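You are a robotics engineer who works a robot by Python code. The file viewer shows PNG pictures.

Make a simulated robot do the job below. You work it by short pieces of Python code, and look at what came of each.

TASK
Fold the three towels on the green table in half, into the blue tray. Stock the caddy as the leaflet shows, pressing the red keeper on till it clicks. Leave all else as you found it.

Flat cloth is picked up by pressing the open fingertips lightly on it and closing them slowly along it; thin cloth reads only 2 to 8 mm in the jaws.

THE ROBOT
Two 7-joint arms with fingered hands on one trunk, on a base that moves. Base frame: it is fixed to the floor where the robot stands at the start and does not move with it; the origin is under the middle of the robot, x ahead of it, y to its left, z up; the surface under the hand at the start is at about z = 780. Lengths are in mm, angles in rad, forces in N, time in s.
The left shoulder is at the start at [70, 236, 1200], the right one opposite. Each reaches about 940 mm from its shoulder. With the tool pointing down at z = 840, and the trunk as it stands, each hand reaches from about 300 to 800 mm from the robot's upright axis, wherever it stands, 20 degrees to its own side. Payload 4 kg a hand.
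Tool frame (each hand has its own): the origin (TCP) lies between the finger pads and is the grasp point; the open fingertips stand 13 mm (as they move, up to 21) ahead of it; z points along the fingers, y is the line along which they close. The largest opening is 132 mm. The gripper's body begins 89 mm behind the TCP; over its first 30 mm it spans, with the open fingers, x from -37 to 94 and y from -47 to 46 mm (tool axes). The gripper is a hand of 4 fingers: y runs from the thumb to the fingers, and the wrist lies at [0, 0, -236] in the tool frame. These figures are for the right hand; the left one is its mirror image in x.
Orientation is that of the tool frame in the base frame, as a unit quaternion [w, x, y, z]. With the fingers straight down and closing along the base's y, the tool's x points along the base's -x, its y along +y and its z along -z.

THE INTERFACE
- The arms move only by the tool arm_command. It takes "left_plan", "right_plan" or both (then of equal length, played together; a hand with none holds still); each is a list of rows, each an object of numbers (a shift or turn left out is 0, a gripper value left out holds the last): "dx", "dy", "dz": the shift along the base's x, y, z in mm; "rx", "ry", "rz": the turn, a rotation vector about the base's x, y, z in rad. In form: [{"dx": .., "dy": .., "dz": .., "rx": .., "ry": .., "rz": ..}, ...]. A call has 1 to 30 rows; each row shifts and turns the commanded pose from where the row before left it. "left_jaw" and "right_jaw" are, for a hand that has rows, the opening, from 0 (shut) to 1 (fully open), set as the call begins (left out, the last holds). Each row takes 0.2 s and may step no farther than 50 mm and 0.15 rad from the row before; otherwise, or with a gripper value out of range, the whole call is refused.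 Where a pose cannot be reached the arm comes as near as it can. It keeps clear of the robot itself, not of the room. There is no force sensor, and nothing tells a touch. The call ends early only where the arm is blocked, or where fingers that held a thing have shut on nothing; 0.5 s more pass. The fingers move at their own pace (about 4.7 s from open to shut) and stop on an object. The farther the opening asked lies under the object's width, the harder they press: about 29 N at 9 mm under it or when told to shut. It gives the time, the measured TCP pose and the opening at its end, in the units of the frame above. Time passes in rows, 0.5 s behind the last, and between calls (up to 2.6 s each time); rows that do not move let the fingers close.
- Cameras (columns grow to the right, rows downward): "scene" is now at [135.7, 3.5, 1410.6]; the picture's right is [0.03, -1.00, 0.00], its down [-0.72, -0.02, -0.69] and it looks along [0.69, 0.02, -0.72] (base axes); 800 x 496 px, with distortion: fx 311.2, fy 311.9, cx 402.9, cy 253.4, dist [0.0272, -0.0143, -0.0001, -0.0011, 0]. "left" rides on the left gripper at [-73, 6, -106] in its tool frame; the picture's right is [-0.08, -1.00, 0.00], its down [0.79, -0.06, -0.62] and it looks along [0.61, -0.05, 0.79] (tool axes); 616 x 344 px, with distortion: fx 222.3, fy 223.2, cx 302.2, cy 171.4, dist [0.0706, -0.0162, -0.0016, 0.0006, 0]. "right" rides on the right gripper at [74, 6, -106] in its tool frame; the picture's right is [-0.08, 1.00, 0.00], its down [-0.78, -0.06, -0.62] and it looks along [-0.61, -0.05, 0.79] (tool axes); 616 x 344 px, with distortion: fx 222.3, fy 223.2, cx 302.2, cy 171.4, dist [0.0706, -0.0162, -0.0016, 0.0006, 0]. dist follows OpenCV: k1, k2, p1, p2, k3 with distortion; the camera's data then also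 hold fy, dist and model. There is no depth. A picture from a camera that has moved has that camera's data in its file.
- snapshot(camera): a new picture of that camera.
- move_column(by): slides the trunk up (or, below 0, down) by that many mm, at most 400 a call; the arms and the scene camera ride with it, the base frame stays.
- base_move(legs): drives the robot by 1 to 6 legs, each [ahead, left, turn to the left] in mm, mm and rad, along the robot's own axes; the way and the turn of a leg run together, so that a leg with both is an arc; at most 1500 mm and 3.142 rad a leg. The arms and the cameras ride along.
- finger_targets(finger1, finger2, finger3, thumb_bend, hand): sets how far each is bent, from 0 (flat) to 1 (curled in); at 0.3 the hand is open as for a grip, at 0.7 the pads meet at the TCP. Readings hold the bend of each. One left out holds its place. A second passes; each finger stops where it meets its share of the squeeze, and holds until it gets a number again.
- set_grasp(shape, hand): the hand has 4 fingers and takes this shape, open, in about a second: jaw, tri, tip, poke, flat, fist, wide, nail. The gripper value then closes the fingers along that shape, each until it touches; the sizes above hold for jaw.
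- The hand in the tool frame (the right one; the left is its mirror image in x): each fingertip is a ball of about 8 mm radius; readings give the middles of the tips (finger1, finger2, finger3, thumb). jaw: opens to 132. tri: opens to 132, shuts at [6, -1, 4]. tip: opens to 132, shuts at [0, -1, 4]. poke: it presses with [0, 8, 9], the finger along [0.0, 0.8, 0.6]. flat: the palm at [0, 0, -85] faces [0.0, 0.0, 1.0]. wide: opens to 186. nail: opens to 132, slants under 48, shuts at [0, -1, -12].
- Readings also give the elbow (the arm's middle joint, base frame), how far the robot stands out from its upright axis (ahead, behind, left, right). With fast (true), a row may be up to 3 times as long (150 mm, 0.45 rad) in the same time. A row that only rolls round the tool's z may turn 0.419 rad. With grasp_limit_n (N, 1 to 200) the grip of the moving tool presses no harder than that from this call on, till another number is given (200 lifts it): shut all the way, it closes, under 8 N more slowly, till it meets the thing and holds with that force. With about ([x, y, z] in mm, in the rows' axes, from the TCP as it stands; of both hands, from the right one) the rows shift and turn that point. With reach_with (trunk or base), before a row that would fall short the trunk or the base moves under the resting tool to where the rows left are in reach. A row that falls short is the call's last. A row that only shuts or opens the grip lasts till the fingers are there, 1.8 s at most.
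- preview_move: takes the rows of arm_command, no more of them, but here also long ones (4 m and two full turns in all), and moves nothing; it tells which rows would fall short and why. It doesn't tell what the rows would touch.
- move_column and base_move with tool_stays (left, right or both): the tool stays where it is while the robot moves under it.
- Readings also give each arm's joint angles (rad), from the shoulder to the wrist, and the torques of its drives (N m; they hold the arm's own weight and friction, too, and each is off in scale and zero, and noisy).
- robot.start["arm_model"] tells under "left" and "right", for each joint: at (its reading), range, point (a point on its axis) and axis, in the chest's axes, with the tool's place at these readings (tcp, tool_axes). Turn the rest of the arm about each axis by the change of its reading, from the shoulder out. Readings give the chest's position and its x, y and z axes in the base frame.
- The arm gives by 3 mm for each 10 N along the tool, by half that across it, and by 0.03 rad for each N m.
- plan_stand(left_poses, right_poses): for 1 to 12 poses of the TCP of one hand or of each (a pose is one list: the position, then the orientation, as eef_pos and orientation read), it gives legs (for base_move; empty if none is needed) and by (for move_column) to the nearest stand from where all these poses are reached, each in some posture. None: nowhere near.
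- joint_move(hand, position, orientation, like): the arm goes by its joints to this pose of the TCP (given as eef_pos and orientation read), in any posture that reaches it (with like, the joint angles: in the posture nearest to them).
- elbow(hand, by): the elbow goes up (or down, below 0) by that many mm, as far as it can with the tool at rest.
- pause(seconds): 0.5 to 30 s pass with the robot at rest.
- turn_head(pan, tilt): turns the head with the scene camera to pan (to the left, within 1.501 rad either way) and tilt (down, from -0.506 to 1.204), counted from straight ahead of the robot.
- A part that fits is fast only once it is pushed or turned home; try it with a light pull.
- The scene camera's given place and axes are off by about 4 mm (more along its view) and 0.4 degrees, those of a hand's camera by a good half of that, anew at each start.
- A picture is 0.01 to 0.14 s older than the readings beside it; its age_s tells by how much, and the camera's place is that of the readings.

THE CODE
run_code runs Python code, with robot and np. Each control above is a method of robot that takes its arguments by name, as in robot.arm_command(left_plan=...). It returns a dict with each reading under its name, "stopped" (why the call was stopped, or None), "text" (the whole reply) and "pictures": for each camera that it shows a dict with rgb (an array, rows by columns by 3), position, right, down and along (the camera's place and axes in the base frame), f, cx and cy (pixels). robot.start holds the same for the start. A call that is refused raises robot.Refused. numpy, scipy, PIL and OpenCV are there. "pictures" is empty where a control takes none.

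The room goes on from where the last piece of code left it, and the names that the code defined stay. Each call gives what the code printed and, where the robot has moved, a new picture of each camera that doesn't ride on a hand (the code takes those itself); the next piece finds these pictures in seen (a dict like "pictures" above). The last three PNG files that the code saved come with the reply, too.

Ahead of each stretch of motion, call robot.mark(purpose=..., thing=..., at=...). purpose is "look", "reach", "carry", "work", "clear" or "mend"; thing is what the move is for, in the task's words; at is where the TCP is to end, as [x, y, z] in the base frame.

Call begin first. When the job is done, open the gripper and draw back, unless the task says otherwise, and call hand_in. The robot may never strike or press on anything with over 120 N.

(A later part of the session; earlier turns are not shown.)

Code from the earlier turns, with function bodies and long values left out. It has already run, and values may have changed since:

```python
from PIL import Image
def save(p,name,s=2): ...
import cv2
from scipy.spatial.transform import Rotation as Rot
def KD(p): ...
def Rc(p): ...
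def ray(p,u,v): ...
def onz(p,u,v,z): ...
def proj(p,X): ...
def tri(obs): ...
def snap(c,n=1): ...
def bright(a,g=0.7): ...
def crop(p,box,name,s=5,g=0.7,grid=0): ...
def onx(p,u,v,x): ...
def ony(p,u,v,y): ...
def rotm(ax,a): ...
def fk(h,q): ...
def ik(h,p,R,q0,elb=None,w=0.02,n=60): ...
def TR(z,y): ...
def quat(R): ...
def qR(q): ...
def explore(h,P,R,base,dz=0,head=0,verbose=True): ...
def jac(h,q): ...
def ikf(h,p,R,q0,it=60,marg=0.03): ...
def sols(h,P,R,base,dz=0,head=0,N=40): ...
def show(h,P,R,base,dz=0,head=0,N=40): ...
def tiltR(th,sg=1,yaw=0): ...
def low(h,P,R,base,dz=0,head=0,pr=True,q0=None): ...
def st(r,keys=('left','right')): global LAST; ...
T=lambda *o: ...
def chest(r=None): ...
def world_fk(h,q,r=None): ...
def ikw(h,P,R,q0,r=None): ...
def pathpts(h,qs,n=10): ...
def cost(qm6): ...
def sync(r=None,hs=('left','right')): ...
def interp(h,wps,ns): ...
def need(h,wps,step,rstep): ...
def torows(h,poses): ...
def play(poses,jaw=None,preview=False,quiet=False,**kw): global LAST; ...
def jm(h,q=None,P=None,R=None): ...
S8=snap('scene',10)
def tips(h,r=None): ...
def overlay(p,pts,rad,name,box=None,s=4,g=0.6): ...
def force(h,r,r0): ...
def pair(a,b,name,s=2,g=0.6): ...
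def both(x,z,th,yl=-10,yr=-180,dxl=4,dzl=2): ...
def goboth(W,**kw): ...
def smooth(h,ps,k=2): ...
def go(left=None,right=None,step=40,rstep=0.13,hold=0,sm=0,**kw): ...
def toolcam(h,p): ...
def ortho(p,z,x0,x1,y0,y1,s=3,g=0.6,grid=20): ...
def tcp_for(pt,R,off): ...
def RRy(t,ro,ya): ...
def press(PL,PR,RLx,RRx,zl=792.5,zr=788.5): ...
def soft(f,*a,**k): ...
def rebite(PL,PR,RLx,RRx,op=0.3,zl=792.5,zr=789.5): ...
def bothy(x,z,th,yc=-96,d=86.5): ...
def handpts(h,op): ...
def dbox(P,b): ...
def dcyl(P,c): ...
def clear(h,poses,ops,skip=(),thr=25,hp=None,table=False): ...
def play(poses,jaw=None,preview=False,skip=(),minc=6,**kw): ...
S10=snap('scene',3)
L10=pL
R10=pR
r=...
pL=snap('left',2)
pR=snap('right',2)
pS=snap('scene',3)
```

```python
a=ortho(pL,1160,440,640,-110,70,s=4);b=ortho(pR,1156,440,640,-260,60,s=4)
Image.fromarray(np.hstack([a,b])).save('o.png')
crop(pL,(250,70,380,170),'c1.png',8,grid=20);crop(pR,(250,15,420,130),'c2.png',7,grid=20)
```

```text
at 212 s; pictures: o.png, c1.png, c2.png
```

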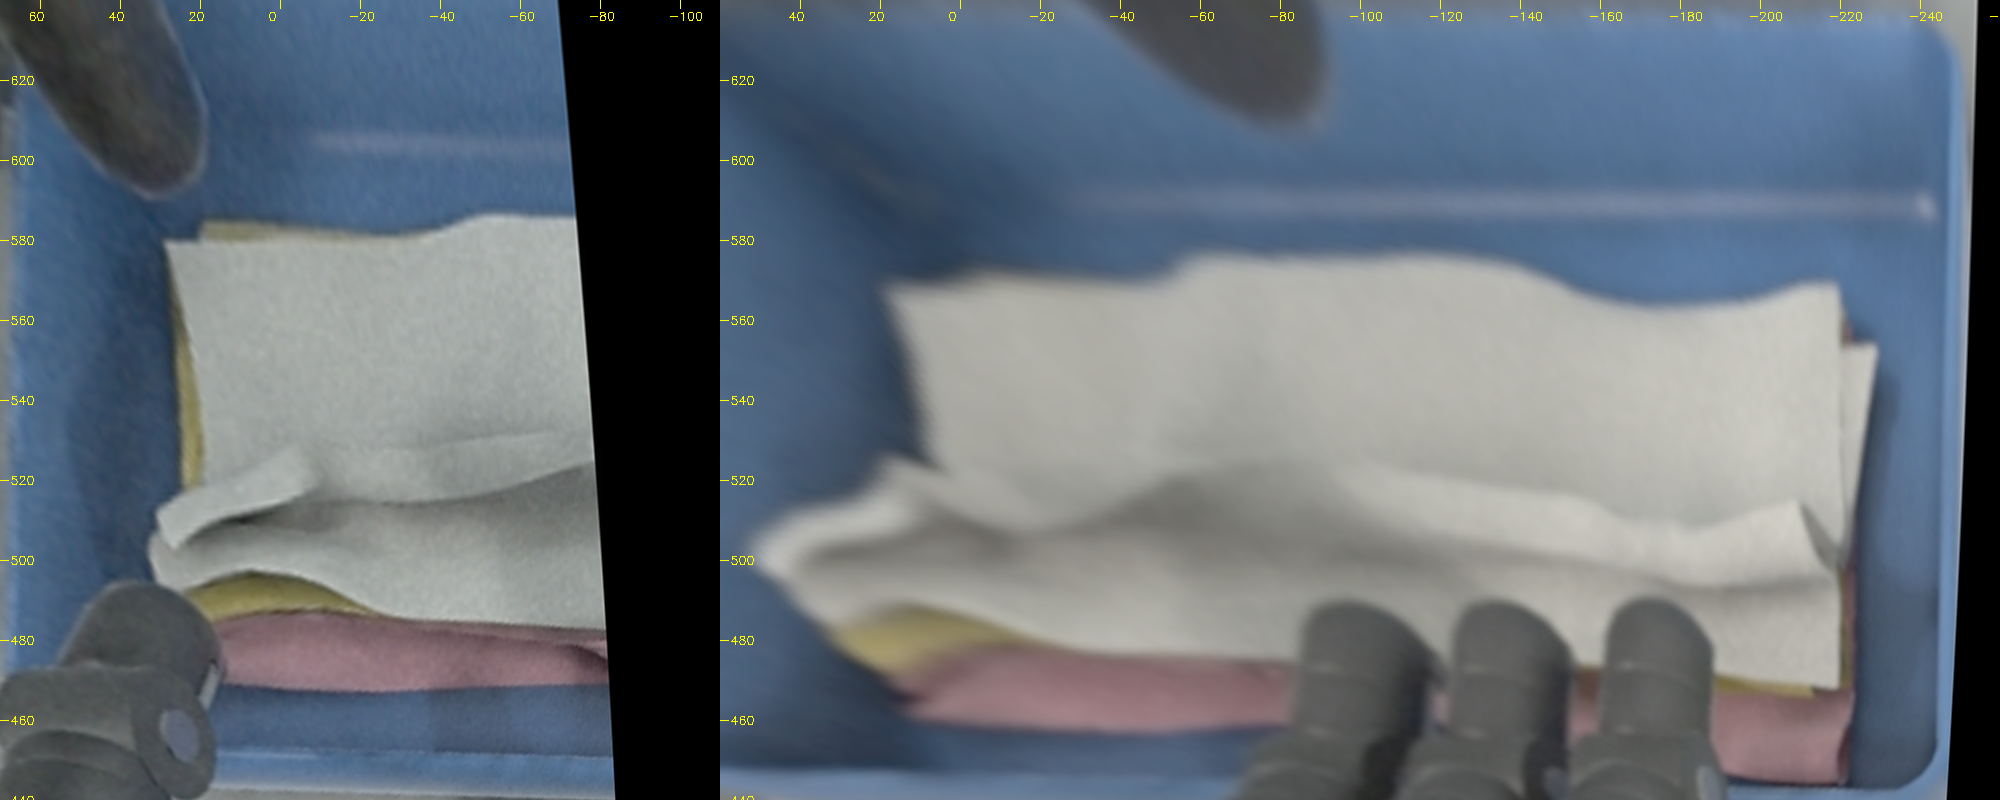

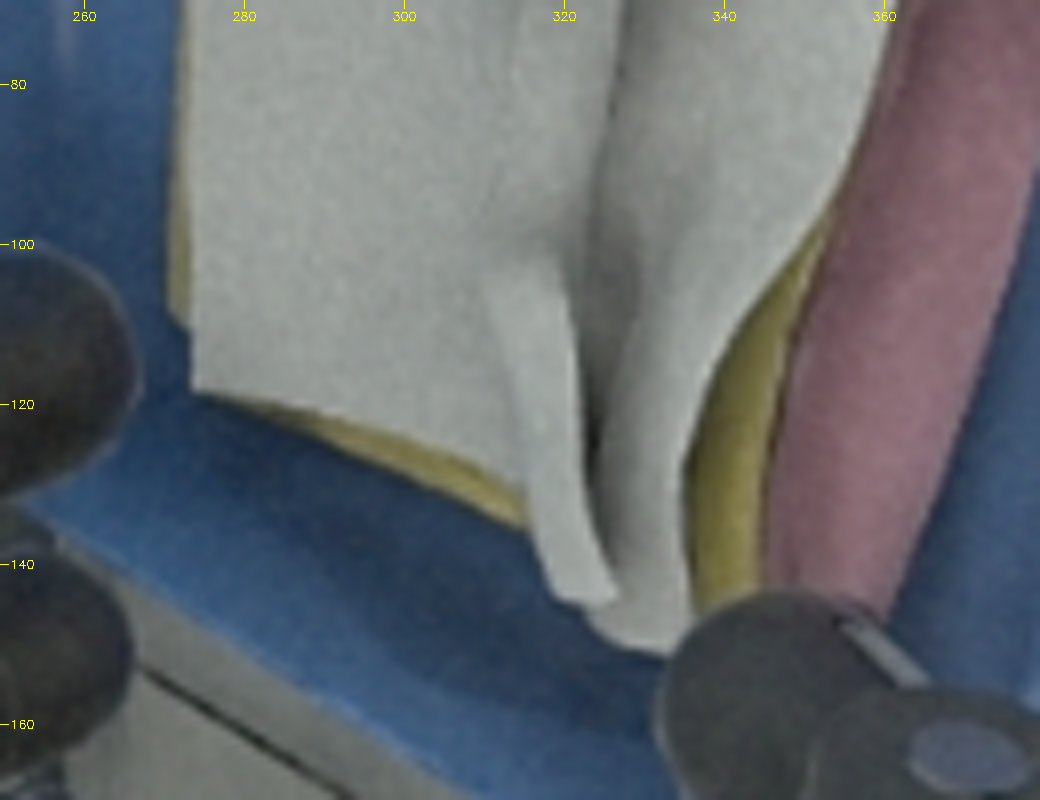

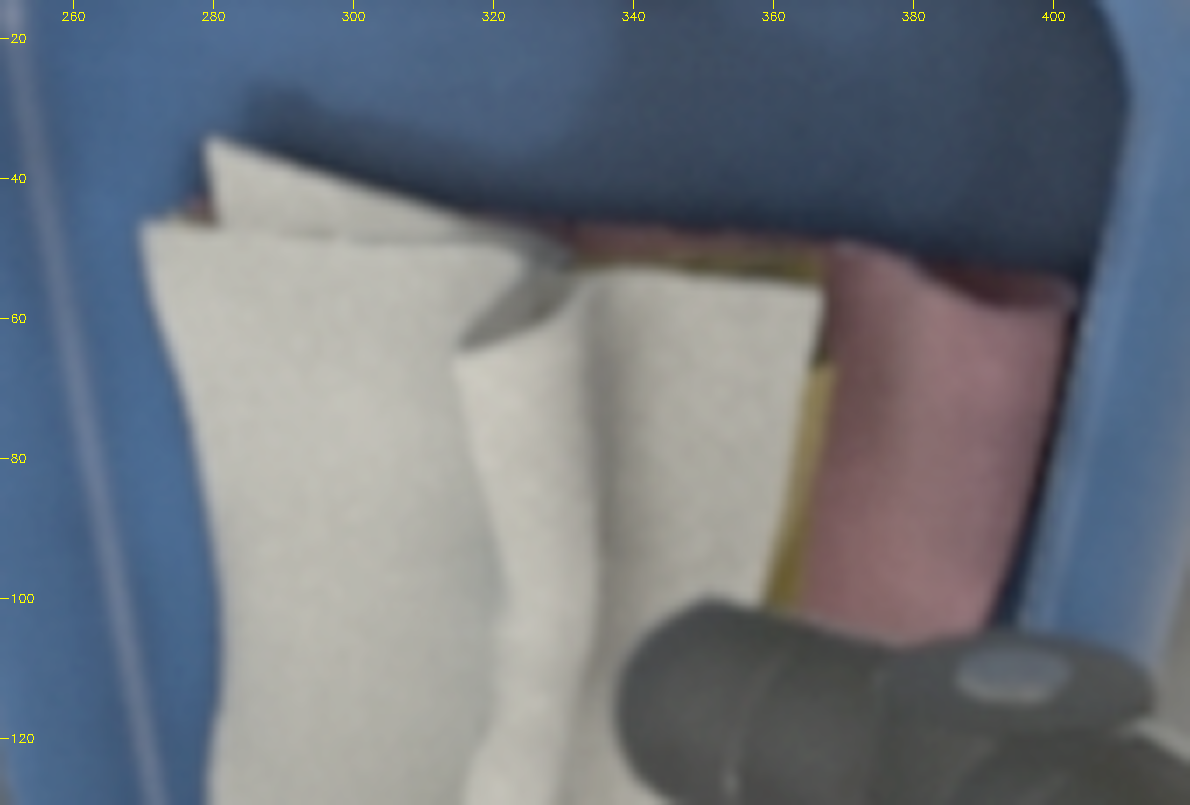

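```python
crop(pR,(270,190,390,280),'c2.png',9,grid=20)
print('far-left corner',T((pL,273.5,118.3),(pR,296,216.5)))
print('far notch',T((pS,385,167.3),(pL,269,35)))
for z in(1150,1160,1170,1180):
    print(z,'scene near',onz(pS,395,197,z),'far',onz(pS,395,167.3,z),'| L near',onz(pL,377,10,z),'far',onz(pL,269,10,z))
Lt,Rt,St=pL,pR,pS
```

```text
far-left corner ([580.9, 32.4, 1151.8], [[4.6, 0.5], [-3.2, 0.2]])
far notch ([604.9, -45.5, 1144.0], [[0.2, 0.2], [-0.4, 0.4]])
1150 scene near [ 493.6  -70.4 1150. ] far [ 597.4  -69.3 1150. ] | L near [ 489.4  -76.1 1150. ] far [ 596.7  -66.2 1150. ]
1160 scene near [ 482.3  -70.7 1160. ] far [ 583.9  -69.6 1160. ] | L near [ 484.1  -76.4 1160. ] far [ 585.1  -67.2 1160. ]
1170 scene near [ 471.  -71. 1170.] far [ 570.3  -70.  1170. ] | L near [ 478.8  -76.8 1170. ] far [ 573.4  -68.1 1170. ]
1180 scene near [ 459.8  -71.4 1180. ] far [ 556.7  -70.3 1180. ] | L near [ 473.6  -77.1 1180. ] far [ 561.8  -69.  1180. ]
at 212 s; pictures: c2.png
```

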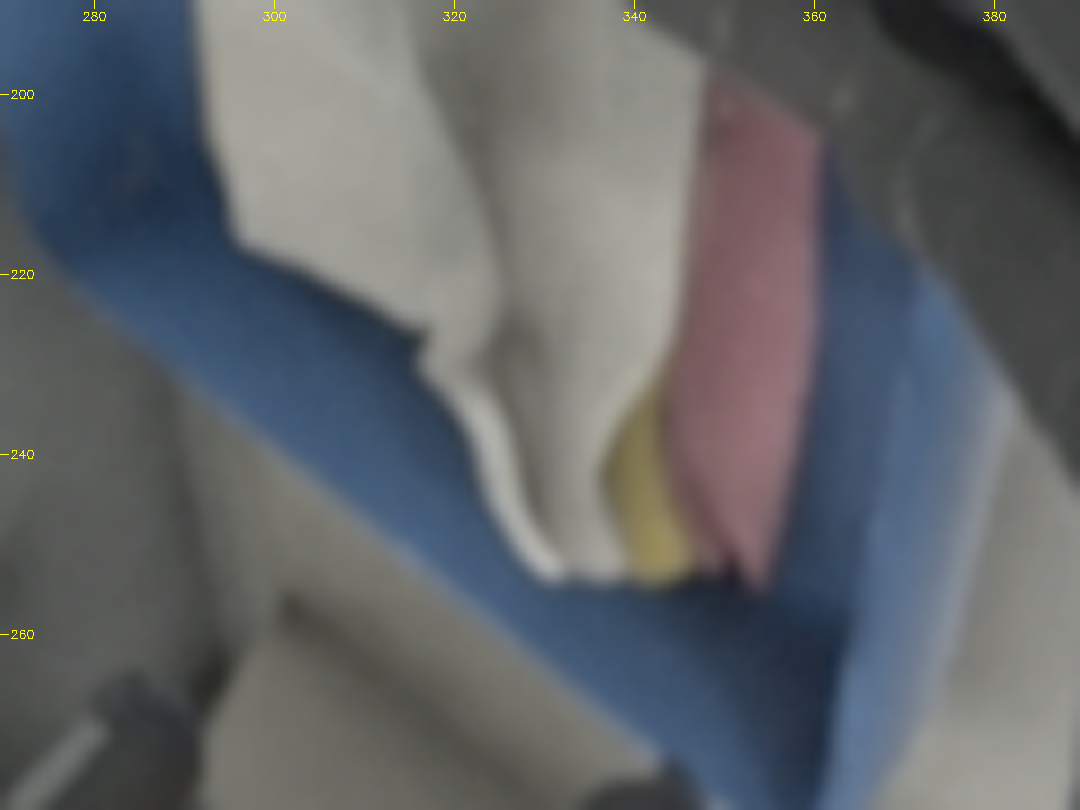

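```python
crop(St,(360,245,480,305),'c1.png',12,grid=10)
crop(S8,(190,235,380,315),'c2.png',9,grid=10)
crop(S10,(25,45,320,230),'c3.png',6,g=1.0)
```

```text
at 212 s; pictures: c1.png, c2.png, c3.png
```

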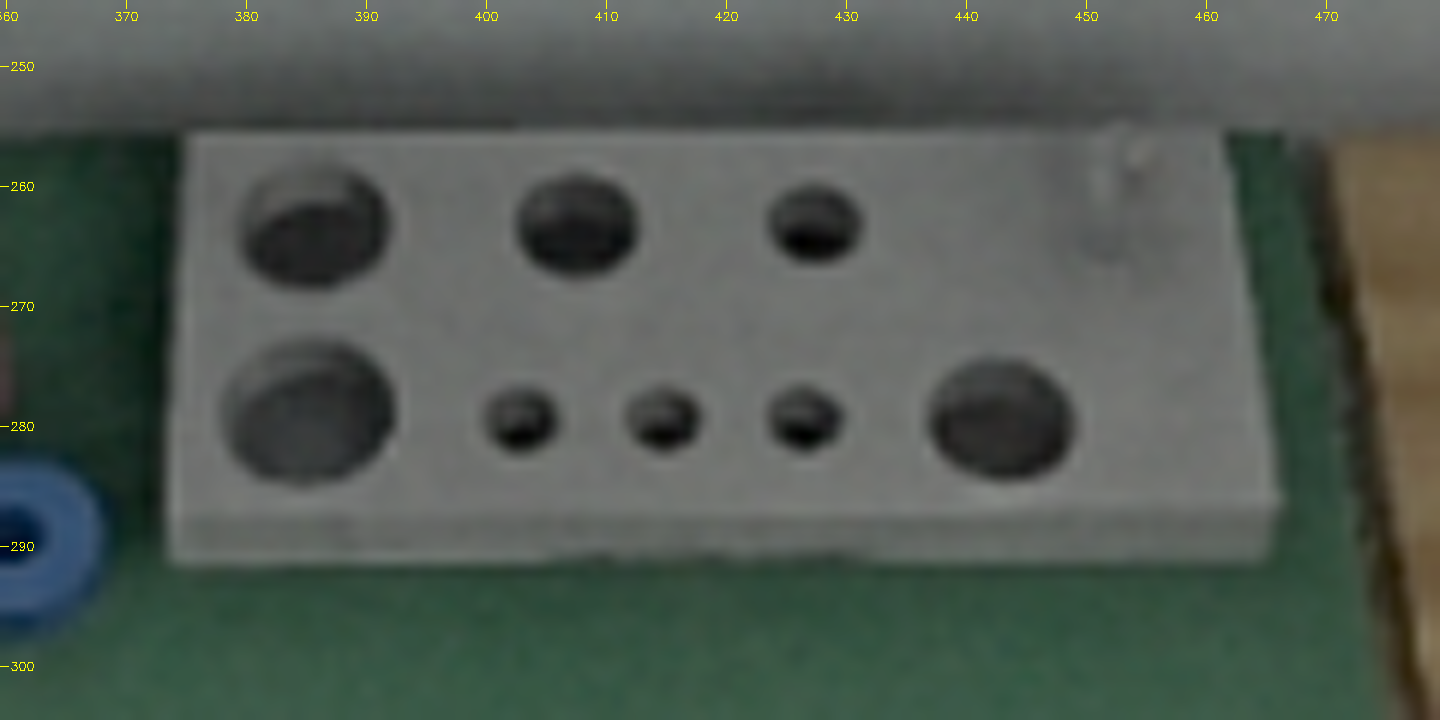

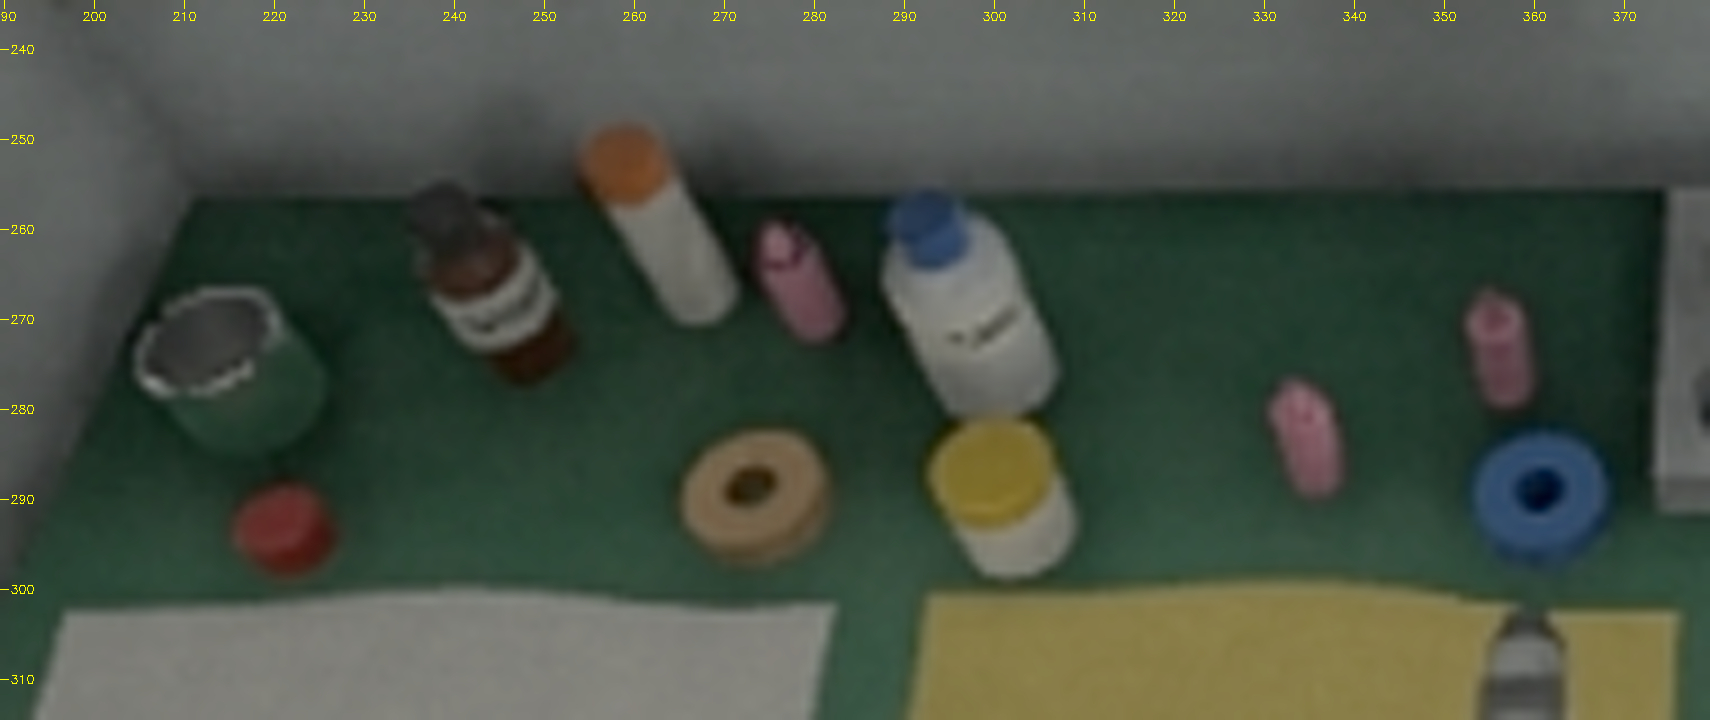

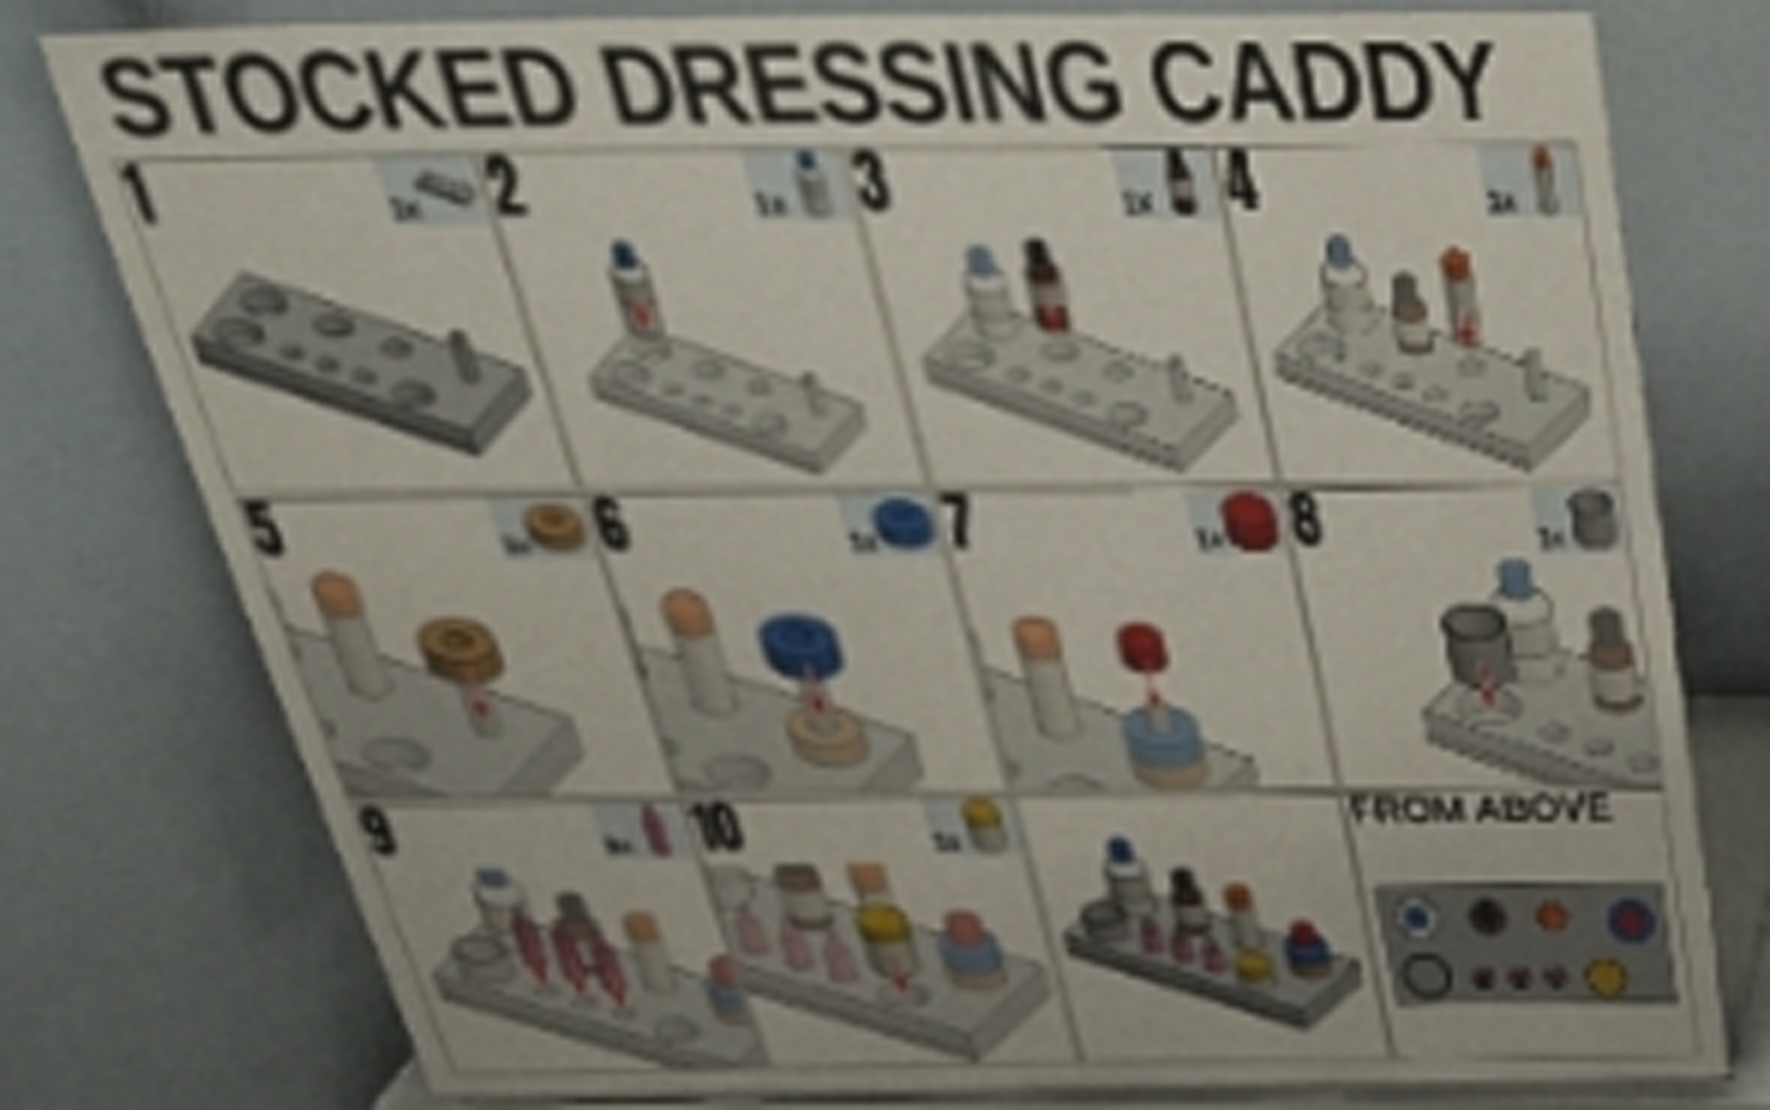

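```python
print('holeA',T((St,385.6,263.3),(R10,101,63)))
print('holeB',T((St,385.1,278.8),(R10,147,62)))
print('corner top near-left',T((St,373.3,287.3),(R10,187,98)))
print('corner bot near-left',T((St,373.6,291.5),(R10,199,90)))
H0={'saline':(385.6,263.3,12.6),'iodine':(407.6,263.3,10.3),'tube':(427.4,263.2,7.8),'post':(451.5,263.8,5),'cup':(385.1,278.8,14.4),'v1':(402.9,279.3,6.3),'v2':(414.8,279.3,6.3),'v3':(426.6,279.3,6.3),'jar':(443,279.4,12.2)}
for k,(u,v,d) in H0.items():
    print(k,onz(St,u,v,800),round(np.linalg.norm(onz(St,u-d/2,v,800)-onz(St,u+d/2,v,800)),1))
for u,v in((375,255.4),(461.5,255.4),(373.3,287.3),(466,286.5)):print(onz(St,u,v,800))
print('saline top',T((S8,292.3,258.6),(L10,103,152)))
print('tube top',T((S8,258.5,251.3),(L10,122,210)))
print('jar top',T((S8,299.4,285.8),(L10,185,122)))
print('vial2 top',T((S8,333,277.5),(L10,120,13)))
print('vial1 top',T((S8,275.5,260),(L10,134,175)))
```

```text
holeA ([591.2, -30.4, 776.4], [[-0.1, 0.0], [-0.3, -0.3]])
holeB ([535.1, -29.8, 768.5], [[-0.2, 0.1], [-0.6, -0.6]])
corner top near-left ([490.2, 5.5, 785.4], [[-0.6, 0.9], [-3.0, -1.2]])
corner bot near-left ([494.9, 7.1, 752.4], [[-0.5, 0.9], [-2.8, -0.9]])
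saline [574.  -32.3 800. ] 40.4
iodine [ 573.7 -102.9  800. ] 33.1
tube [ 573.7 -166.4  800. ] 25.0
post [ 571.  -243.5  800. ] 16.0
cup [514.7 -32.5 800. ] 44.5
v1 [512.5 -87.5 800. ] 19.4
v2 [ 512.4 -124.2  800. ] 19.4
v3 [ 512.2 -160.7  800. ] 19.4
jar [ 511.6 -211.2  800. ] 37.6
[606.2   3.3 800. ]
[ 604.8 -279.6  800. ]
[484.2   2.3 800. ]
[ 485.7 -278.8  800. ]
saline top ([536.4, 236.2, 874.7], [[-0.0, 0.0], [-0.1, -0.1]])
tube top ([576.1, 348.6, 861.7], [[0.4, -0.4], [1.3, 0.5]])
jar top ([477.9, 217.0, 820.8], [[0.2, -0.3], [0.9, 0.6]])
vial2 top ([492.9, 118.2, 840.2], [[-0.1, -0.1], [0.2, -0.5]])
vial1 top ([561.0, 301.9, 837.3], [[0.3, -0.3], [1.1, 0.5]])
at 212 s; pictures: none, as the robot has not moved
```

```python
def Rl(th,yaw=0): return Rot.from_euler('z',yaw).as_matrix()@TR([np.sin(th),0,-np.cos(th)],[0,1,0])
def Rr(th,yaw=0): return Rot.from_euler('z',yaw).as_matrix()@TR([np.sin(th),0,-np.cos(th)],[0,-1,0])
B=(-147.7,-80.7)
tests=[('saline pick',[536,236,840],1.0,0),('saline put',[574,-32,845],1.0,0),('iod put',[574,-103,830],1.0,0.4),('post',[574,-243,860],0.6,0.0),('post y+',[574,-243,860],0.6,0.4),('blue',[480,40,792],0.6,1.0),('cup',[520,485,815],0.7,0.6),('keeper',[470,455,795],0.6,0.5)]
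for dz in(100,0,-100):
    print('dz',dz)
    for n,P,th,ya in tests:
        print(n,end='');low('left',P,Rl(th,ya),B,dz,q0=np.array([.5,.05,-.4,1.5,0,-1.,1.6]))
```

```text
dz 100
saline pick   left err 0 mg 0.76(j2) [0.08, 0.36, -0.1, 1.59, -0.17, -0.63, 2.02] elb [-20. 273. 978.] J5 [261. 256. 967.]
saline put   left err 0 mg 0.53(j2) [0.45, 0.13, -0.85, 1.32, 0.47, -0.79, 2.03] elb [ 90. 176. 996.] J5 [302.  -7. 960.]
iod put   left err 0 mg 0.21(j2) [0.78, -0.19, -1.38, 0.71, 0.64, -1.12, 2.66] elb [ 162.   57. 1068.] J5 [ 324. -141.  949.]
post   left err 0 mg 0.01(j2) [0.96, -0.39, -0.94, 0.5, -0.16, -1.02, 2.7] elb [ 187.   -2. 1139.] J5 [ 394. -182. 1073.]
post y+   left err 36 mg 0.01(j2) [0.94, -0.39, -1.01, 0.58, -0.05, -1.22, 2.99] elb [ 182.   -3. 1131.] J5 [ 377. -198. 1072.]
blue   left err 0 mg 0.38(j7) [0.66, 0.03, -1.1, 1.05, 0.87, -1.61, 2.62] elb [ 146.  135. 1035.] J5 [334. -61. 962.]
cup   left err 0 mg 0.72(j2) [0.34, 0.31, 0.27, 1.22, -0.0, -0.96, 1.87] elb [  59.  269. 1002.] J5 [321. 372. 990.]
keeper   left err 0 mg 0.55(j2) [0.26, 0.15, 0.48, 1.39, -0.01, -1.09, 1.58] elb [ 37. 219. 978.] J5 [284. 354. 981.]
dz 0
saline pick   left err 0 mg 0.67(j2) [0.13, 0.27, 0.08, 1.8, -0.39, -0.89, 2.03] elb [ -5. 250. 873.] J5 [266. 263. 948.]
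saline put   left err 0 mg 0.65(j2) [0.59, 0.25, -0.94, 1.56, 0.41, -1.09, 2.15] elb [126. 216. 926.] J5 [313.   6. 944.]
iod put   left err 0 mg 0.36(j2) [0.92, -0.05, -1.43, 1.08, 0.64, -1.43, 2.62] elb [199. 107. 996.] J5 [ 337. -130.  931.]
post   left err 0 mg 0.07(j2) [0.96, -0.33, -0.81, 0.83, -0.2, -1.31, 2.63] elb [ 197.   19. 1035.] J5 [ 398. -177. 1051.]
post y+   left err 22 mg 0.01(j2) [1.03, -0.39, -0.91, 0.71, -0.14, -1.43, 2.99] elb [ 198.   -2. 1057.] J5 [ 392. -206. 1054.]
blue   left err 0 mg 0.08(j6) [0.82, 0.16, -1.22, 1.33, 0.82, -1.93, 2.68] elb [183. 182. 972.] J5 [346. -46. 946.]
cup   left err 0 mg 0.71(j2) [0.38, 0.31, 0.32, 1.44, -0.0, -1.22, 1.81] elb [ 70. 269. 907.] J5 [325. 372. 970.]
keeper   left err 0 mg 0.57(j2) [0.31, 0.16, 0.48, 1.6, -0.0, -1.35, 1.57] elb [ 51. 225. 885.] J5 [289. 356. 961.]
dz -100
saline pick   left err 0 mg 0.39(j2) [0.31, -0.01, 0.37, 1.94, -0.67, -1.21, 1.91] elb [ 56. 161. 779.] J5 [276. 261. 924.]
saline put   left err 0 mg 0.69(j7) [0.71, 0.29, -0.87, 1.72, 0.17, -1.32, 2.31] elb [158. 229. 856.] J5 [328.  19. 936.]
iod put   left err 0 mg 0.38(j6) [1.05, 0.02, -1.38, 1.29, 0.54, -1.63, 2.61] elb [226. 129. 934.] J5 [ 348. -125.  922.]
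post   left err 0 mg 0.04(j2) [1.05, -0.36, -0.67, 0.94, -0.29, -1.5, 2.61] elb [208.  13. 963.] J5 [ 405. -175. 1037.]
post y+   left err 24 mg 0.01(j2) [1.11, -0.39, -0.79, 0.84, -0.24, -1.61, 2.98] elb [211.   1. 983.] J5 [ 399. -202. 1037.]
blue   left err 26 mg 0.01(j6) [0.8, 0.18, -0.9, 1.52, 0.23, -2.0, 2.99] elb [182. 191. 873.] J5 [362. -16. 938.]
cup   left err 0 mg 0.55(j6) [0.49, 0.34, 0.33, 1.57, 0.0, -1.46, 1.76] elb [100. 278. 828.] J5 [333. 375. 953.]
keeper   left err 0 mg 0.41(j6) [0.41, 0.22, 0.46, 1.73, 0.0, -1.6, 1.57] elb [ 83. 242. 804.] J5 [297. 360. 944.]
at 212 s; pictures: none, as the robot has not moved
```

```python
print(robot.start.get('stands out'))
Image.fromarray(np.vstack([cv2.resize(bright(p['rgb'],0.5),None,fx=2,fy=2,interpolation=cv2.INTER_CUBIC) for p in (L10,R10)])).save('h.png')
crop(St,(200,380,600,496),'c1.png',4,g=0.5,grid=20)
for z in(0,150,250,350):
    print(z,[onz(St,u,v,z).round().tolist() for u,v in((375,455),(432,455),(355,478),(452,478))])
print('table leg foot',onz(St,443,435,0),'neighbour leg foot',onz(St,465,468,0))
```

```text
[470.0, 290.0, 510.0, 320.0]
0 [[138.0, 34.0, 0.0], [136.0, -212.0, 0.0], [59.0, 113.0, 0.0], [56.0, -290.0, 0.0]]
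150 [[123.0, 23.0, 150.0], [122.0, -200.0, 150.0], [51.0, 95.0, 150.0], [49.0, -271.0, 150.0]]
250 [[113.0, 16.0, 250.0], [112.0, -192.0, 250.0], [46.0, 82.0, 250.0], [44.0, -258.0, 250.0]]
350 [[104.0, 8.0, 350.0], [102.0, -184.0, 350.0], [42.0, 70.0, 350.0], [40.0, -246.0, 350.0]]
table leg foot [ 210.7 -266.     0. ] neighbour leg foot [  89.9 -348.8    0. ]
at 212 s; pictures: h.png, c1.png
```

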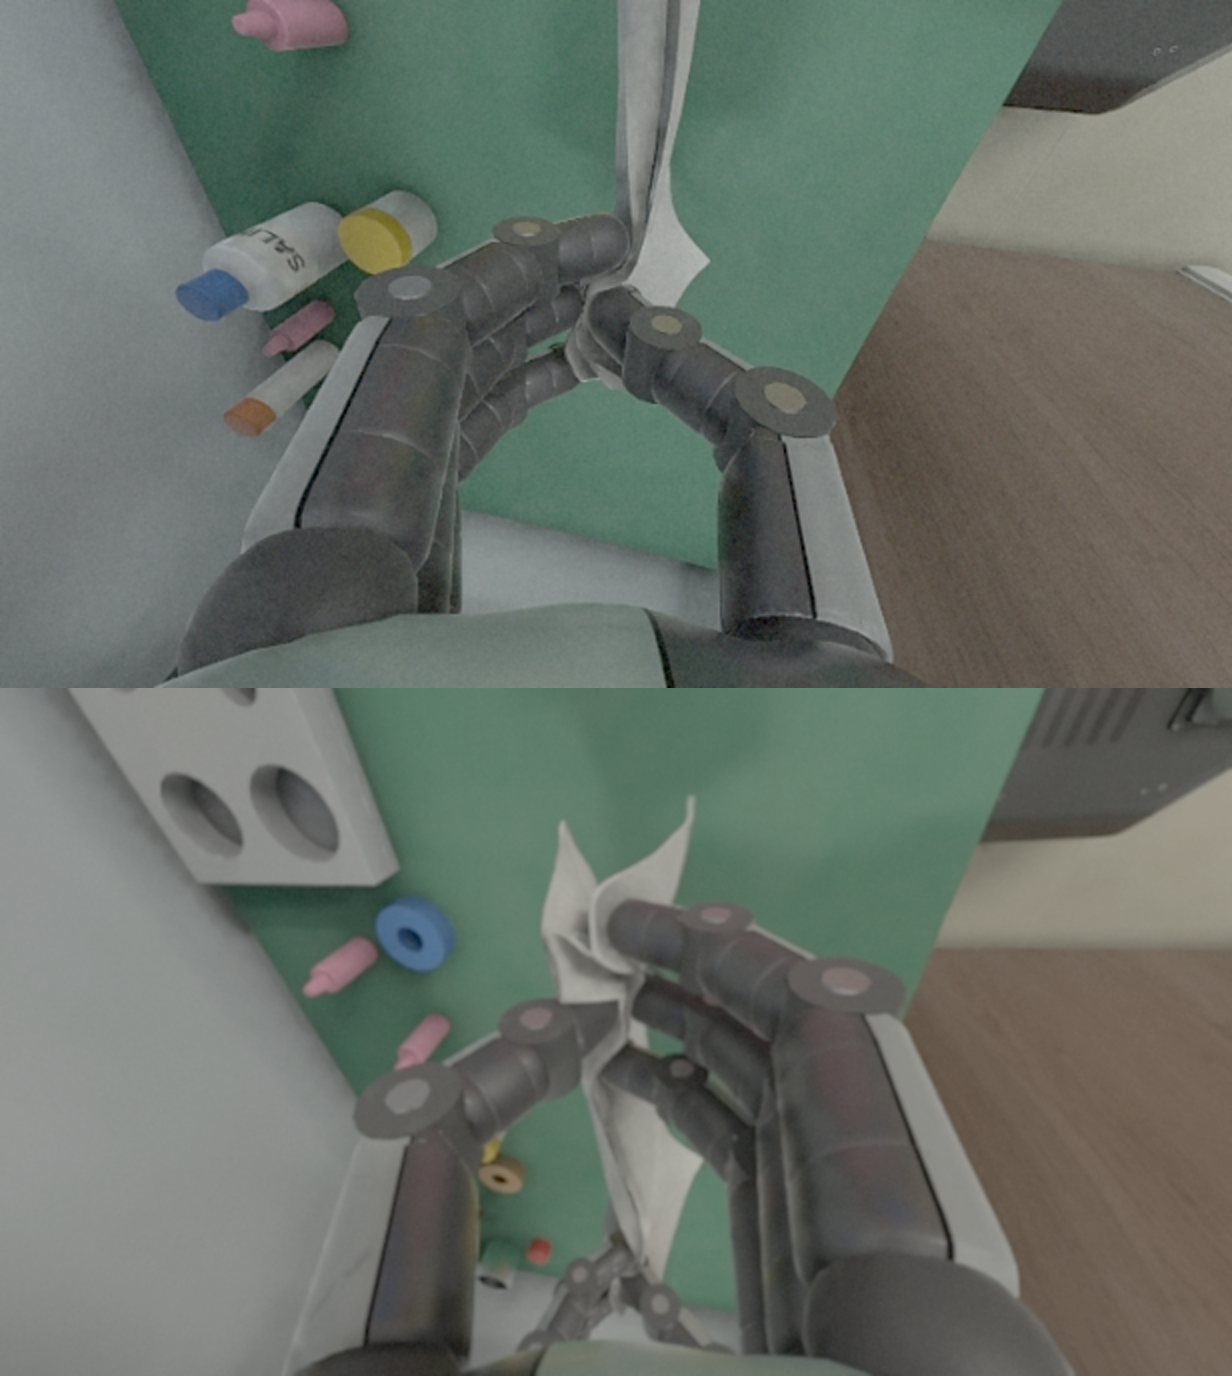

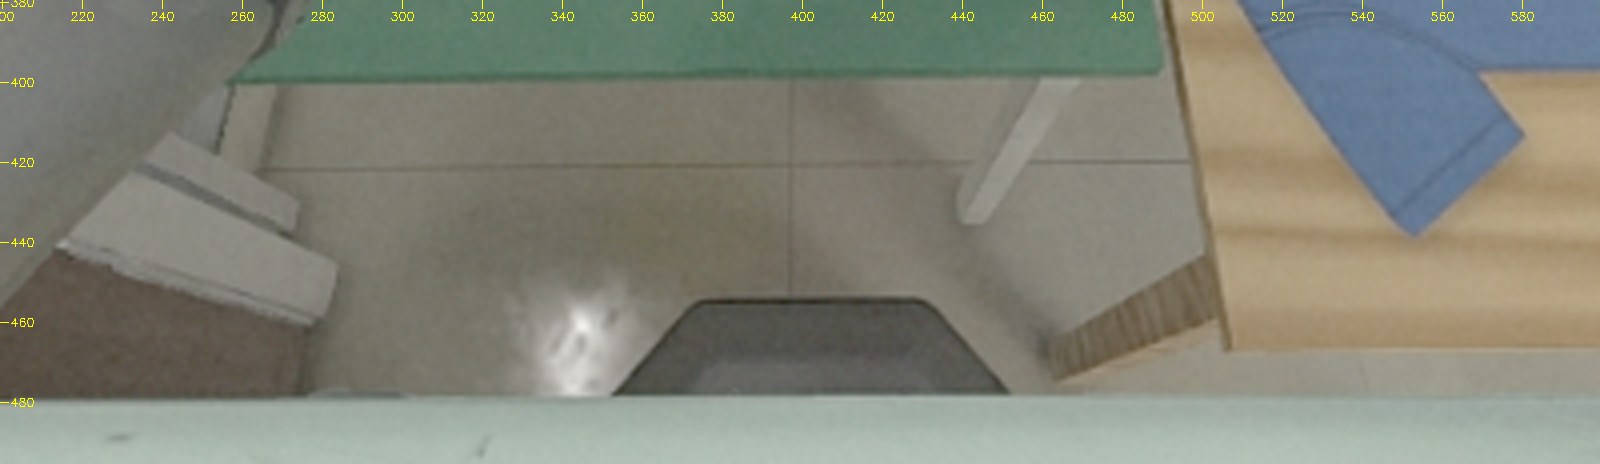

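```python
tests=[('saline pick',[536,236,840],1.0,0),('iod pick',[553,402,830],1.0,0),('saline put',[574,-32,845],1.0,0),('iod put',[574,-103,830],1.0,0.45),('tube put',[574,-166,850],1.0,0.45),('post',[574,-243,860],0.6,0.0),('post y+',[574,-243,860],0.6,0.5),('blue',[480,40,792],0.6,1.0),('blue',[480,40,792],0.6,0.7),('cup',[520,485,815],0.7,0.6),('keeper',[470,455,795],0.6,0.5),('jar put',[512,-211,820],0.7,0.5)]
for hd,dz in((-0.35,200),(-0.35,120),(-0.5,200),(-0.5,120)):
    print('hd,dz',hd,dz)
    for n,P,th,ya in tests:
        print('%-12s'%n,end='');low('left',P,Rl(th,ya),B,dz,hd,q0=np.array([.5,.05,-.4,1.5,0,-1.,1.6]))
```

```text
hd,dz -0.35 200
saline pick    left err 0 mg 0.84(j2) [-0.26, 0.44, 0.16, 1.48, -0.02, -0.33, 2.12] elb [   1.  277. 1091.] J5 [263. 249. 989.]
iod pick       left err 0 mg 0.80(j7) [-0.2, 0.64, 0.31, 1.08, -0.26, -0.02, 2.21] elb [  48.  328. 1127.] J5 [288. 403. 999.]
saline put     left err 0 mg 0.44(j2) [0.09, 0.04, -0.17, 1.33, 0.44, -0.46, 1.71] elb [  60.  104. 1057.] J5 [297. -27. 982.]
iod put        left err 0 mg 0.39(j7) [0.6, -0.01, -1.1, 0.6, 0.86, -0.96, 2.61] elb [ 183.   15. 1123.] J5 [ 321. -163.  955.]
tube put       left err 0 mg 0.21(j7) [0.72, -0.17, -1.18, 0.37, 0.72, -1.01, 2.79] elb [ 185.  -46. 1156.] J5 [ 325. -217.  981.]
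post           left err 0 mg 0.41(j2) [0.67, 0.01, -0.77, 0.86, 0.14, -1.06, 2.52] elb [ 209.   18. 1142.] J5 [ 386. -188. 1064.]
post y+        left err 6 mg 0.01(j7) [0.95, -0.29, -0.83, 0.18, 0.18, -1.05, 2.99] elb [ 216.  -92. 1227.] J5 [ 394. -257. 1084.]
blue           left err 0 mg 0.39(j7) [0.37, 0.23, -0.75, 1.08, 0.95, -1.41, 2.62] elb [ 156.  120. 1090.] J5 [330. -69. 976.]
blue           left err 0 mg 0.39(j7) [0.25, 0.35, -0.72, 1.31, 0.69, -1.31, 2.61] elb [ 130.  175. 1083.] J5 [303. -24. 982.]
cup            left err 0 mg 0.76(j2) [0.06, 0.36, 0.76, 1.11, -0.09, -0.71, 1.87] elb [  87.  235. 1085.] J5 [ 323.  369. 1010.]
keeper         left err 0 mg 0.69(j2) [-0.05, 0.29, 0.83, 1.24, -0.26, -0.8, 1.9] elb [  45.  228. 1073.] J5 [ 279.  371. 1005.]
jar put        left err 0 mg 0.20(j2) [0.66, -0.2, -0.95, 0.54, 0.66, -1.14, 2.69] elb [ 173.  -46. 1147.] J5 [ 308. -249. 1006.]
hd,dz -0.35 120
saline pick    left err 0 mg 0.78(j4) [-0.33, 0.46, 0.27, 1.73, -0.13, -0.53, 2.18] elb [ -14.  294. 1020.] J5 [263. 259. 977.]
iod pick       left err 0 mg 0.80(j7) [-0.29, 0.6, 0.55, 1.36, -0.44, -0.23, 2.2] elb [  19.  332. 1046.] J5 [282. 412. 987.]
saline put     left err 0 mg 0.51(j2) [0.08, 0.11, -0.24, 1.58, 0.53, -0.69, 1.66] elb [ 62. 127. 978.] J5 [297. -27. 964.]
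iod put        left err 0 mg 0.44(j7) [0.7, 0.21, -1.34, 1.03, 0.97, -1.34, 2.56] elb [ 228.   78. 1062.] J5 [ 333. -148.  932.]
tube put       left err 0 mg 0.39(j7) [0.78, 0.06, -1.36, 0.88, 0.9, -1.38, 2.62] elb [ 228.   22. 1077.] J5 [ 336. -207.  953.]
post           left err 0 mg 0.47(j7) [0.67, 0.08, -0.74, 1.13, 0.06, -1.28, 2.53] elb [ 220.   41. 1063.] J5 [ 392. -181. 1049.]
post y+        left err 0 mg 0.24(j2) [0.85, -0.16, -0.83, 0.68, 0.48, -1.38, 2.65] elb [ 224.  -48. 1113.] J5 [ 391. -266. 1047.]
blue           left err 0 mg 0.26(j6) [0.5, 0.44, -1.01, 1.36, 1.06, -1.75, 2.64] elb [ 200.  174. 1042.] J5 [339. -55. 954.]
blue           left err 0 mg 0.38(j7) [0.32, 0.51, -0.84, 1.57, 0.76, -1.56, 2.62] elb [ 161.  216. 1029.] J5 [309. -15. 965.]
cup            left err 0 mg 0.76(j2) [0.02, 0.36, 0.8, 1.37, -0.18, -0.94, 1.95] elb [  72.  241. 1003.] J5 [319. 376. 993.]
keeper         left err 0 mg 0.56(j2) [0.08, 0.15, 1.03, 1.5, -0.24, -1.07, 1.63] elb [ 66. 177. 984.] J5 [283. 357. 982.]
jar put        left err 0 mg 0.38(j7) [0.7, -0.02, -1.12, 0.95, 0.76, -1.48, 2.62] elb [ 205.    5. 1064.] J5 [ 316. -241.  981.]
hd,dz -0.5 200
saline pick    left err 0 mg 0.71(j1) [-0.44, 0.44, 0.31, 1.53, -0.0, -0.3, 2.2] elb [   8.  281. 1107.] J5 [264. 250. 992.]
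iod pick       left err 0 mg 0.75(j1) [-0.4, 0.62, 0.51, 1.1, -0.26, 0.03, 2.25] elb [  55.  320. 1137.] J5 [ 289.  400. 1002.]
saline put     left err 0 mg 0.50(j2) [-0.02, 0.1, -0.05, 1.44, 0.45, -0.48, 1.76] elb [  62.  111. 1054.] J5 [297. -25. 980.]
iod put        left err 0 mg 0.44(j7) [0.52, 0.19, -1.06, 0.84, 0.98, -1.07, 2.56] elb [ 207.   39. 1108.] J5 [ 323. -160.  946.]
tube put       left err 0 mg 0.39(j7) [0.62, 0.06, -1.12, 0.68, 0.94, -1.12, 2.61] elb [ 210.  -17. 1126.] J5 [ 325. -218.  966.]
post           left err 0 mg 0.51(j2) [0.51, 0.11, -0.58, 1.07, 0.34, -1.11, 2.28] elb [ 206.   19. 1111.] J5 [ 377. -197. 1053.]
post y+        left err 0 mg 0.33(j2) [0.75, -0.07, -0.7, 0.6, 0.55, -1.21, 2.63] elb [ 226.  -67. 1165.] J5 [ 387. -272. 1057.]
blue           left err 0 mg 0.38(j7) [0.25, 0.36, -0.65, 1.23, 1.0, -1.46, 2.62] elb [ 169.  134. 1086.] J5 [331. -67. 972.]
blue           left err 0 mg 0.39(j7) [0.1, 0.44, -0.57, 1.43, 0.74, -1.33, 2.61] elb [ 140.  183. 1084.] J5 [303. -23. 981.]
cup            left err 0 mg 0.77(j2) [-0.08, 0.37, 0.96, 1.14, -0.18, -0.7, 1.95] elb [  92.  228. 1086.] J5 [ 322.  372. 1012.]
keeper         left err 0 mg 0.68(j2) [-0.14, 0.27, 1.05, 1.26, -0.34, -0.78, 1.92] elb [  56.  214. 1074.] J5 [ 279.  372. 1007.]
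jar put        left err 0 mg 0.39(j7) [0.57, 0.01, -0.93, 0.81, 0.8, -1.26, 2.61] elb [ 194.  -23. 1118.] J5 [ 309. -249.  995.]
hd,dz -0.5 120
saline pick    left err 0 mg 0.58(j1) [-0.58, 0.56, 0.36, 1.78, -0.03, -0.47, 2.37] elb [   2.  326. 1062.] J5 [265. 262. 984.]
iod pick       left err 0 mg 0.59(j1) [-0.57, 0.64, 0.65, 1.39, -0.34, -0.13, 2.37] elb [  24.  346. 1080.] J5 [285. 409. 994.]
saline put     left err 0 mg 0.67(j2) [-0.04, 0.27, -0.2, 1.69, 0.57, -0.75, 1.81] elb [ 83. 160. 983.] J5 [299. -19. 960.]
iod put        left err 0 mg 0.41(j7) [0.68, 0.42, -1.39, 1.19, 1.05, -1.46, 2.6] elb [ 267.   91. 1069.] J5 [ 340. -142.  928.]
tube put       left err 0 mg 0.38(j7) [0.77, 0.28, -1.41, 1.07, 1.0, -1.52, 2.62] elb [ 270.   36. 1078.] J5 [ 343. -202.  947.]
post           left err 0 mg 0.43(j7) [0.56, 0.24, -0.63, 1.32, 0.04, -1.35, 2.58] elb [ 236.   53. 1046.] J5 [ 397. -178. 1046.]
post y+        left err 0 mg 0.39(j7) [0.75, 0.07, -0.82, 0.95, 0.58, -1.51, 2.61] elb [ 249.  -27. 1082.] J5 [ 394. -265. 1036.]
blue           left err 0 mg 0.21(j6) [0.37, 0.6, -0.91, 1.5, 1.08, -1.8, 2.69] elb [ 221.  188. 1048.] J5 [341. -50. 954.]
blue           left err 0 mg 0.38(j7) [0.16, 0.62, -0.69, 1.68, 0.82, -1.58, 2.62] elb [ 177.  224. 1035.] J5 [310. -14. 964.]
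cup            left err 0 mg 0.67(j2) [0.04, 0.27, 1.16, 1.4, -0.17, -0.96, 1.7] elb [105. 186. 994.] J5 [326. 362. 989.]
keeper         left err 0 mg 0.53(j2) [0.12, 0.12, 1.35, 1.52, -0.26, -1.1, 1.46] elb [103. 135. 983.] J5 [289. 347. 980.]
jar put        left err 0 mg 0.38(j7) [0.66, 0.19, -1.13, 1.14, 0.86, -1.59, 2.62] elb [ 239.   19. 1055.] J5 [ 320. -238.  974.]
at 212 s; pictures: none, as the robot has not moved
```

```python
def slerp(A,Bm,t): return Rot.from_rotvec(Rot.from_matrix(Bm@A.T).as_rotvec()*t).as_matrix()@A
La=tiltR(0.95,1);Lb=Rl(0.95,0.3)
WL=[([395,10,1237],slerp(La,Lb,0.12)),([345,65,1170],slerp(La,Lb,0.55)),([335,140,1050],Lb)]
WR=[([392,-200,1235],tiltR(0.9,-1)),([325,-230,1170],tiltR(0.72,-1)),([300,-270,1080],tiltR(0.6,-1))]
r=go(left=WL,right=WR,step=36,rstep=0.14,sm=2,preview=True)
```

```text
left hand would fall short: row 14, 15 (row 14: joint 3, 7 at its end (1 is at the shoulder); short by 13.0 mm and 0.07 rad; another posture of the arm reaches the last pose; with reach_with the robot looks for a place from which the rows are in reach)
right hand would fall short: row 9 (row 9: joint 4, 5 at its end (1 is at the shoulder); short by 8.0 mm and 0.017 rad; another posture of the arm reaches the last pose; with reach_with the robot looks for a place from which the rows are in reach)
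left fingertips at the last pose, as now bent (base frame): [[344.0, 172.0, 1066.0], [330.0, 169.0, 1048.0], [318.0, 165.0, 1029.0], [347.0, 113.0, 1048.0]]
right fingertips at the last pose, as now bent (base frame): [[280.0, -293.0, 1060.0], [279.0, -270.0, 1060.0], [280.0, -247.0, 1059.0], [325.0, -270.0, 1093.0]]
at 212 s; pictures: scene
```

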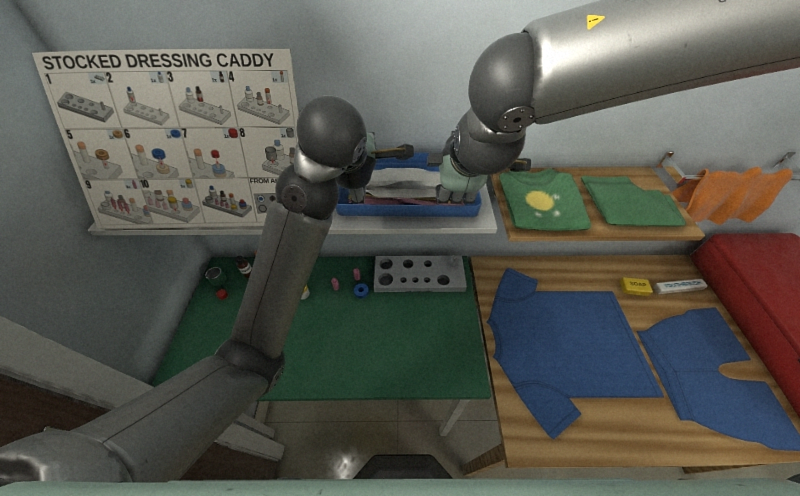

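```python
def path(h,W,step=36,rstep=0.14,sm=2):
    ns=need(h,W,step,rstep);ps=interp(h,W,ns)
    return smooth(h,ps,sm) if sm else ps
def sim(h,ps,q=None,r=None,pr=True):
    q=np.array(LAST[h+'_joint angles']) if q is None else q
    for i,(P,R) in enumerate(ps):
        q,e=ikw(h,P,R,q,r)
        if pr:print(i+1,P.round(),np.round(q,2).tolist(),round(float(e),1),world_fk(h,q,r)[2][3].round())
    return q
sim('left',path('left',WL))
```

```text
1 [ 444.   -3. 1236.] [0.55, 0.12, -0.51, 2.18, -0.11, -1.89, 0.7] 0.1 [ 126.  176. 1120.]
2 [ 421.    4. 1236.] [0.52, 0.23, -0.57, 2.29, -0.12, -1.87, 0.87] 0.1 [ 115.  210. 1118.]
3 [ 401.   11. 1233.] [0.51, 0.33, -0.64, 2.37, -0.14, -1.85, 1.08] 0.1 [ 108.  244. 1122.]
4 [ 388.   19. 1225.] [0.51, 0.42, -0.7, 2.42, -0.16, -1.84, 1.29] 0.0 [ 102.  272. 1129.]
5 [ 378.   28. 1215.] [0.51, 0.49, -0.74, 2.45, -0.18, -1.83, 1.5] 0.0 [  96.  294. 1136.]
6 [ 370.   38. 1204.] [0.51, 0.55, -0.78, 2.47, -0.2, -1.82, 1.7] 0.0 [  91.  312. 1143.]
7 [ 362.   47. 1192.] [0.28, 0.31, -0.46, 2.48, -0.74, -1.83, 1.98] 0.2 [  40.  242. 1087.]
8 [ 354.   56. 1181.] [0.12, -0.13, -0.12, 2.48, -1.44, -1.87, 2.24] 0.7 [  -6.  100. 1064.]
9 [ 347.   66. 1167.] [0.1, -0.05, -0.15, 2.48, -1.44, -1.86, 2.45] 2.5 [ -12.  129. 1059.]
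10 [ 344.   78. 1149.] [0.08, 0.05, -0.17, 2.48, -1.44, -1.84, 2.67] 0.6 [ -18.  163. 1058.]
11 [ 342.   90. 1130.] [0.08, 0.17, -0.22, 2.47, -1.44, -1.81, 2.93] 0.0 [ -21.  202. 1061.]
12 [ 340.  102. 1110.] [0.87, 0.94, -1.45, 2.46, -0.12, -1.72, 2.97] 0.2 [ 100.  412. 1256.]
13 [ 338.  115. 1090.] [1.64, 0.69, -2.54, 2.43, 0.77, -1.71, 2.97] 0.4 [ 203.  355. 1396.]
14 [ 337.  128. 1070.] [1.59, 0.71, -2.54, 2.39, 0.89, -1.68, 2.97] 9.2 [ 198.  361. 1381.]
15 [ 335.  140. 1050.] [1.53, 0.73, -2.54, 2.35, 1.02, -1.63, 2.97] 15.2 [ 191.  367. 1365.]
at 212 s; pictures: none, as the robot has not moved
```

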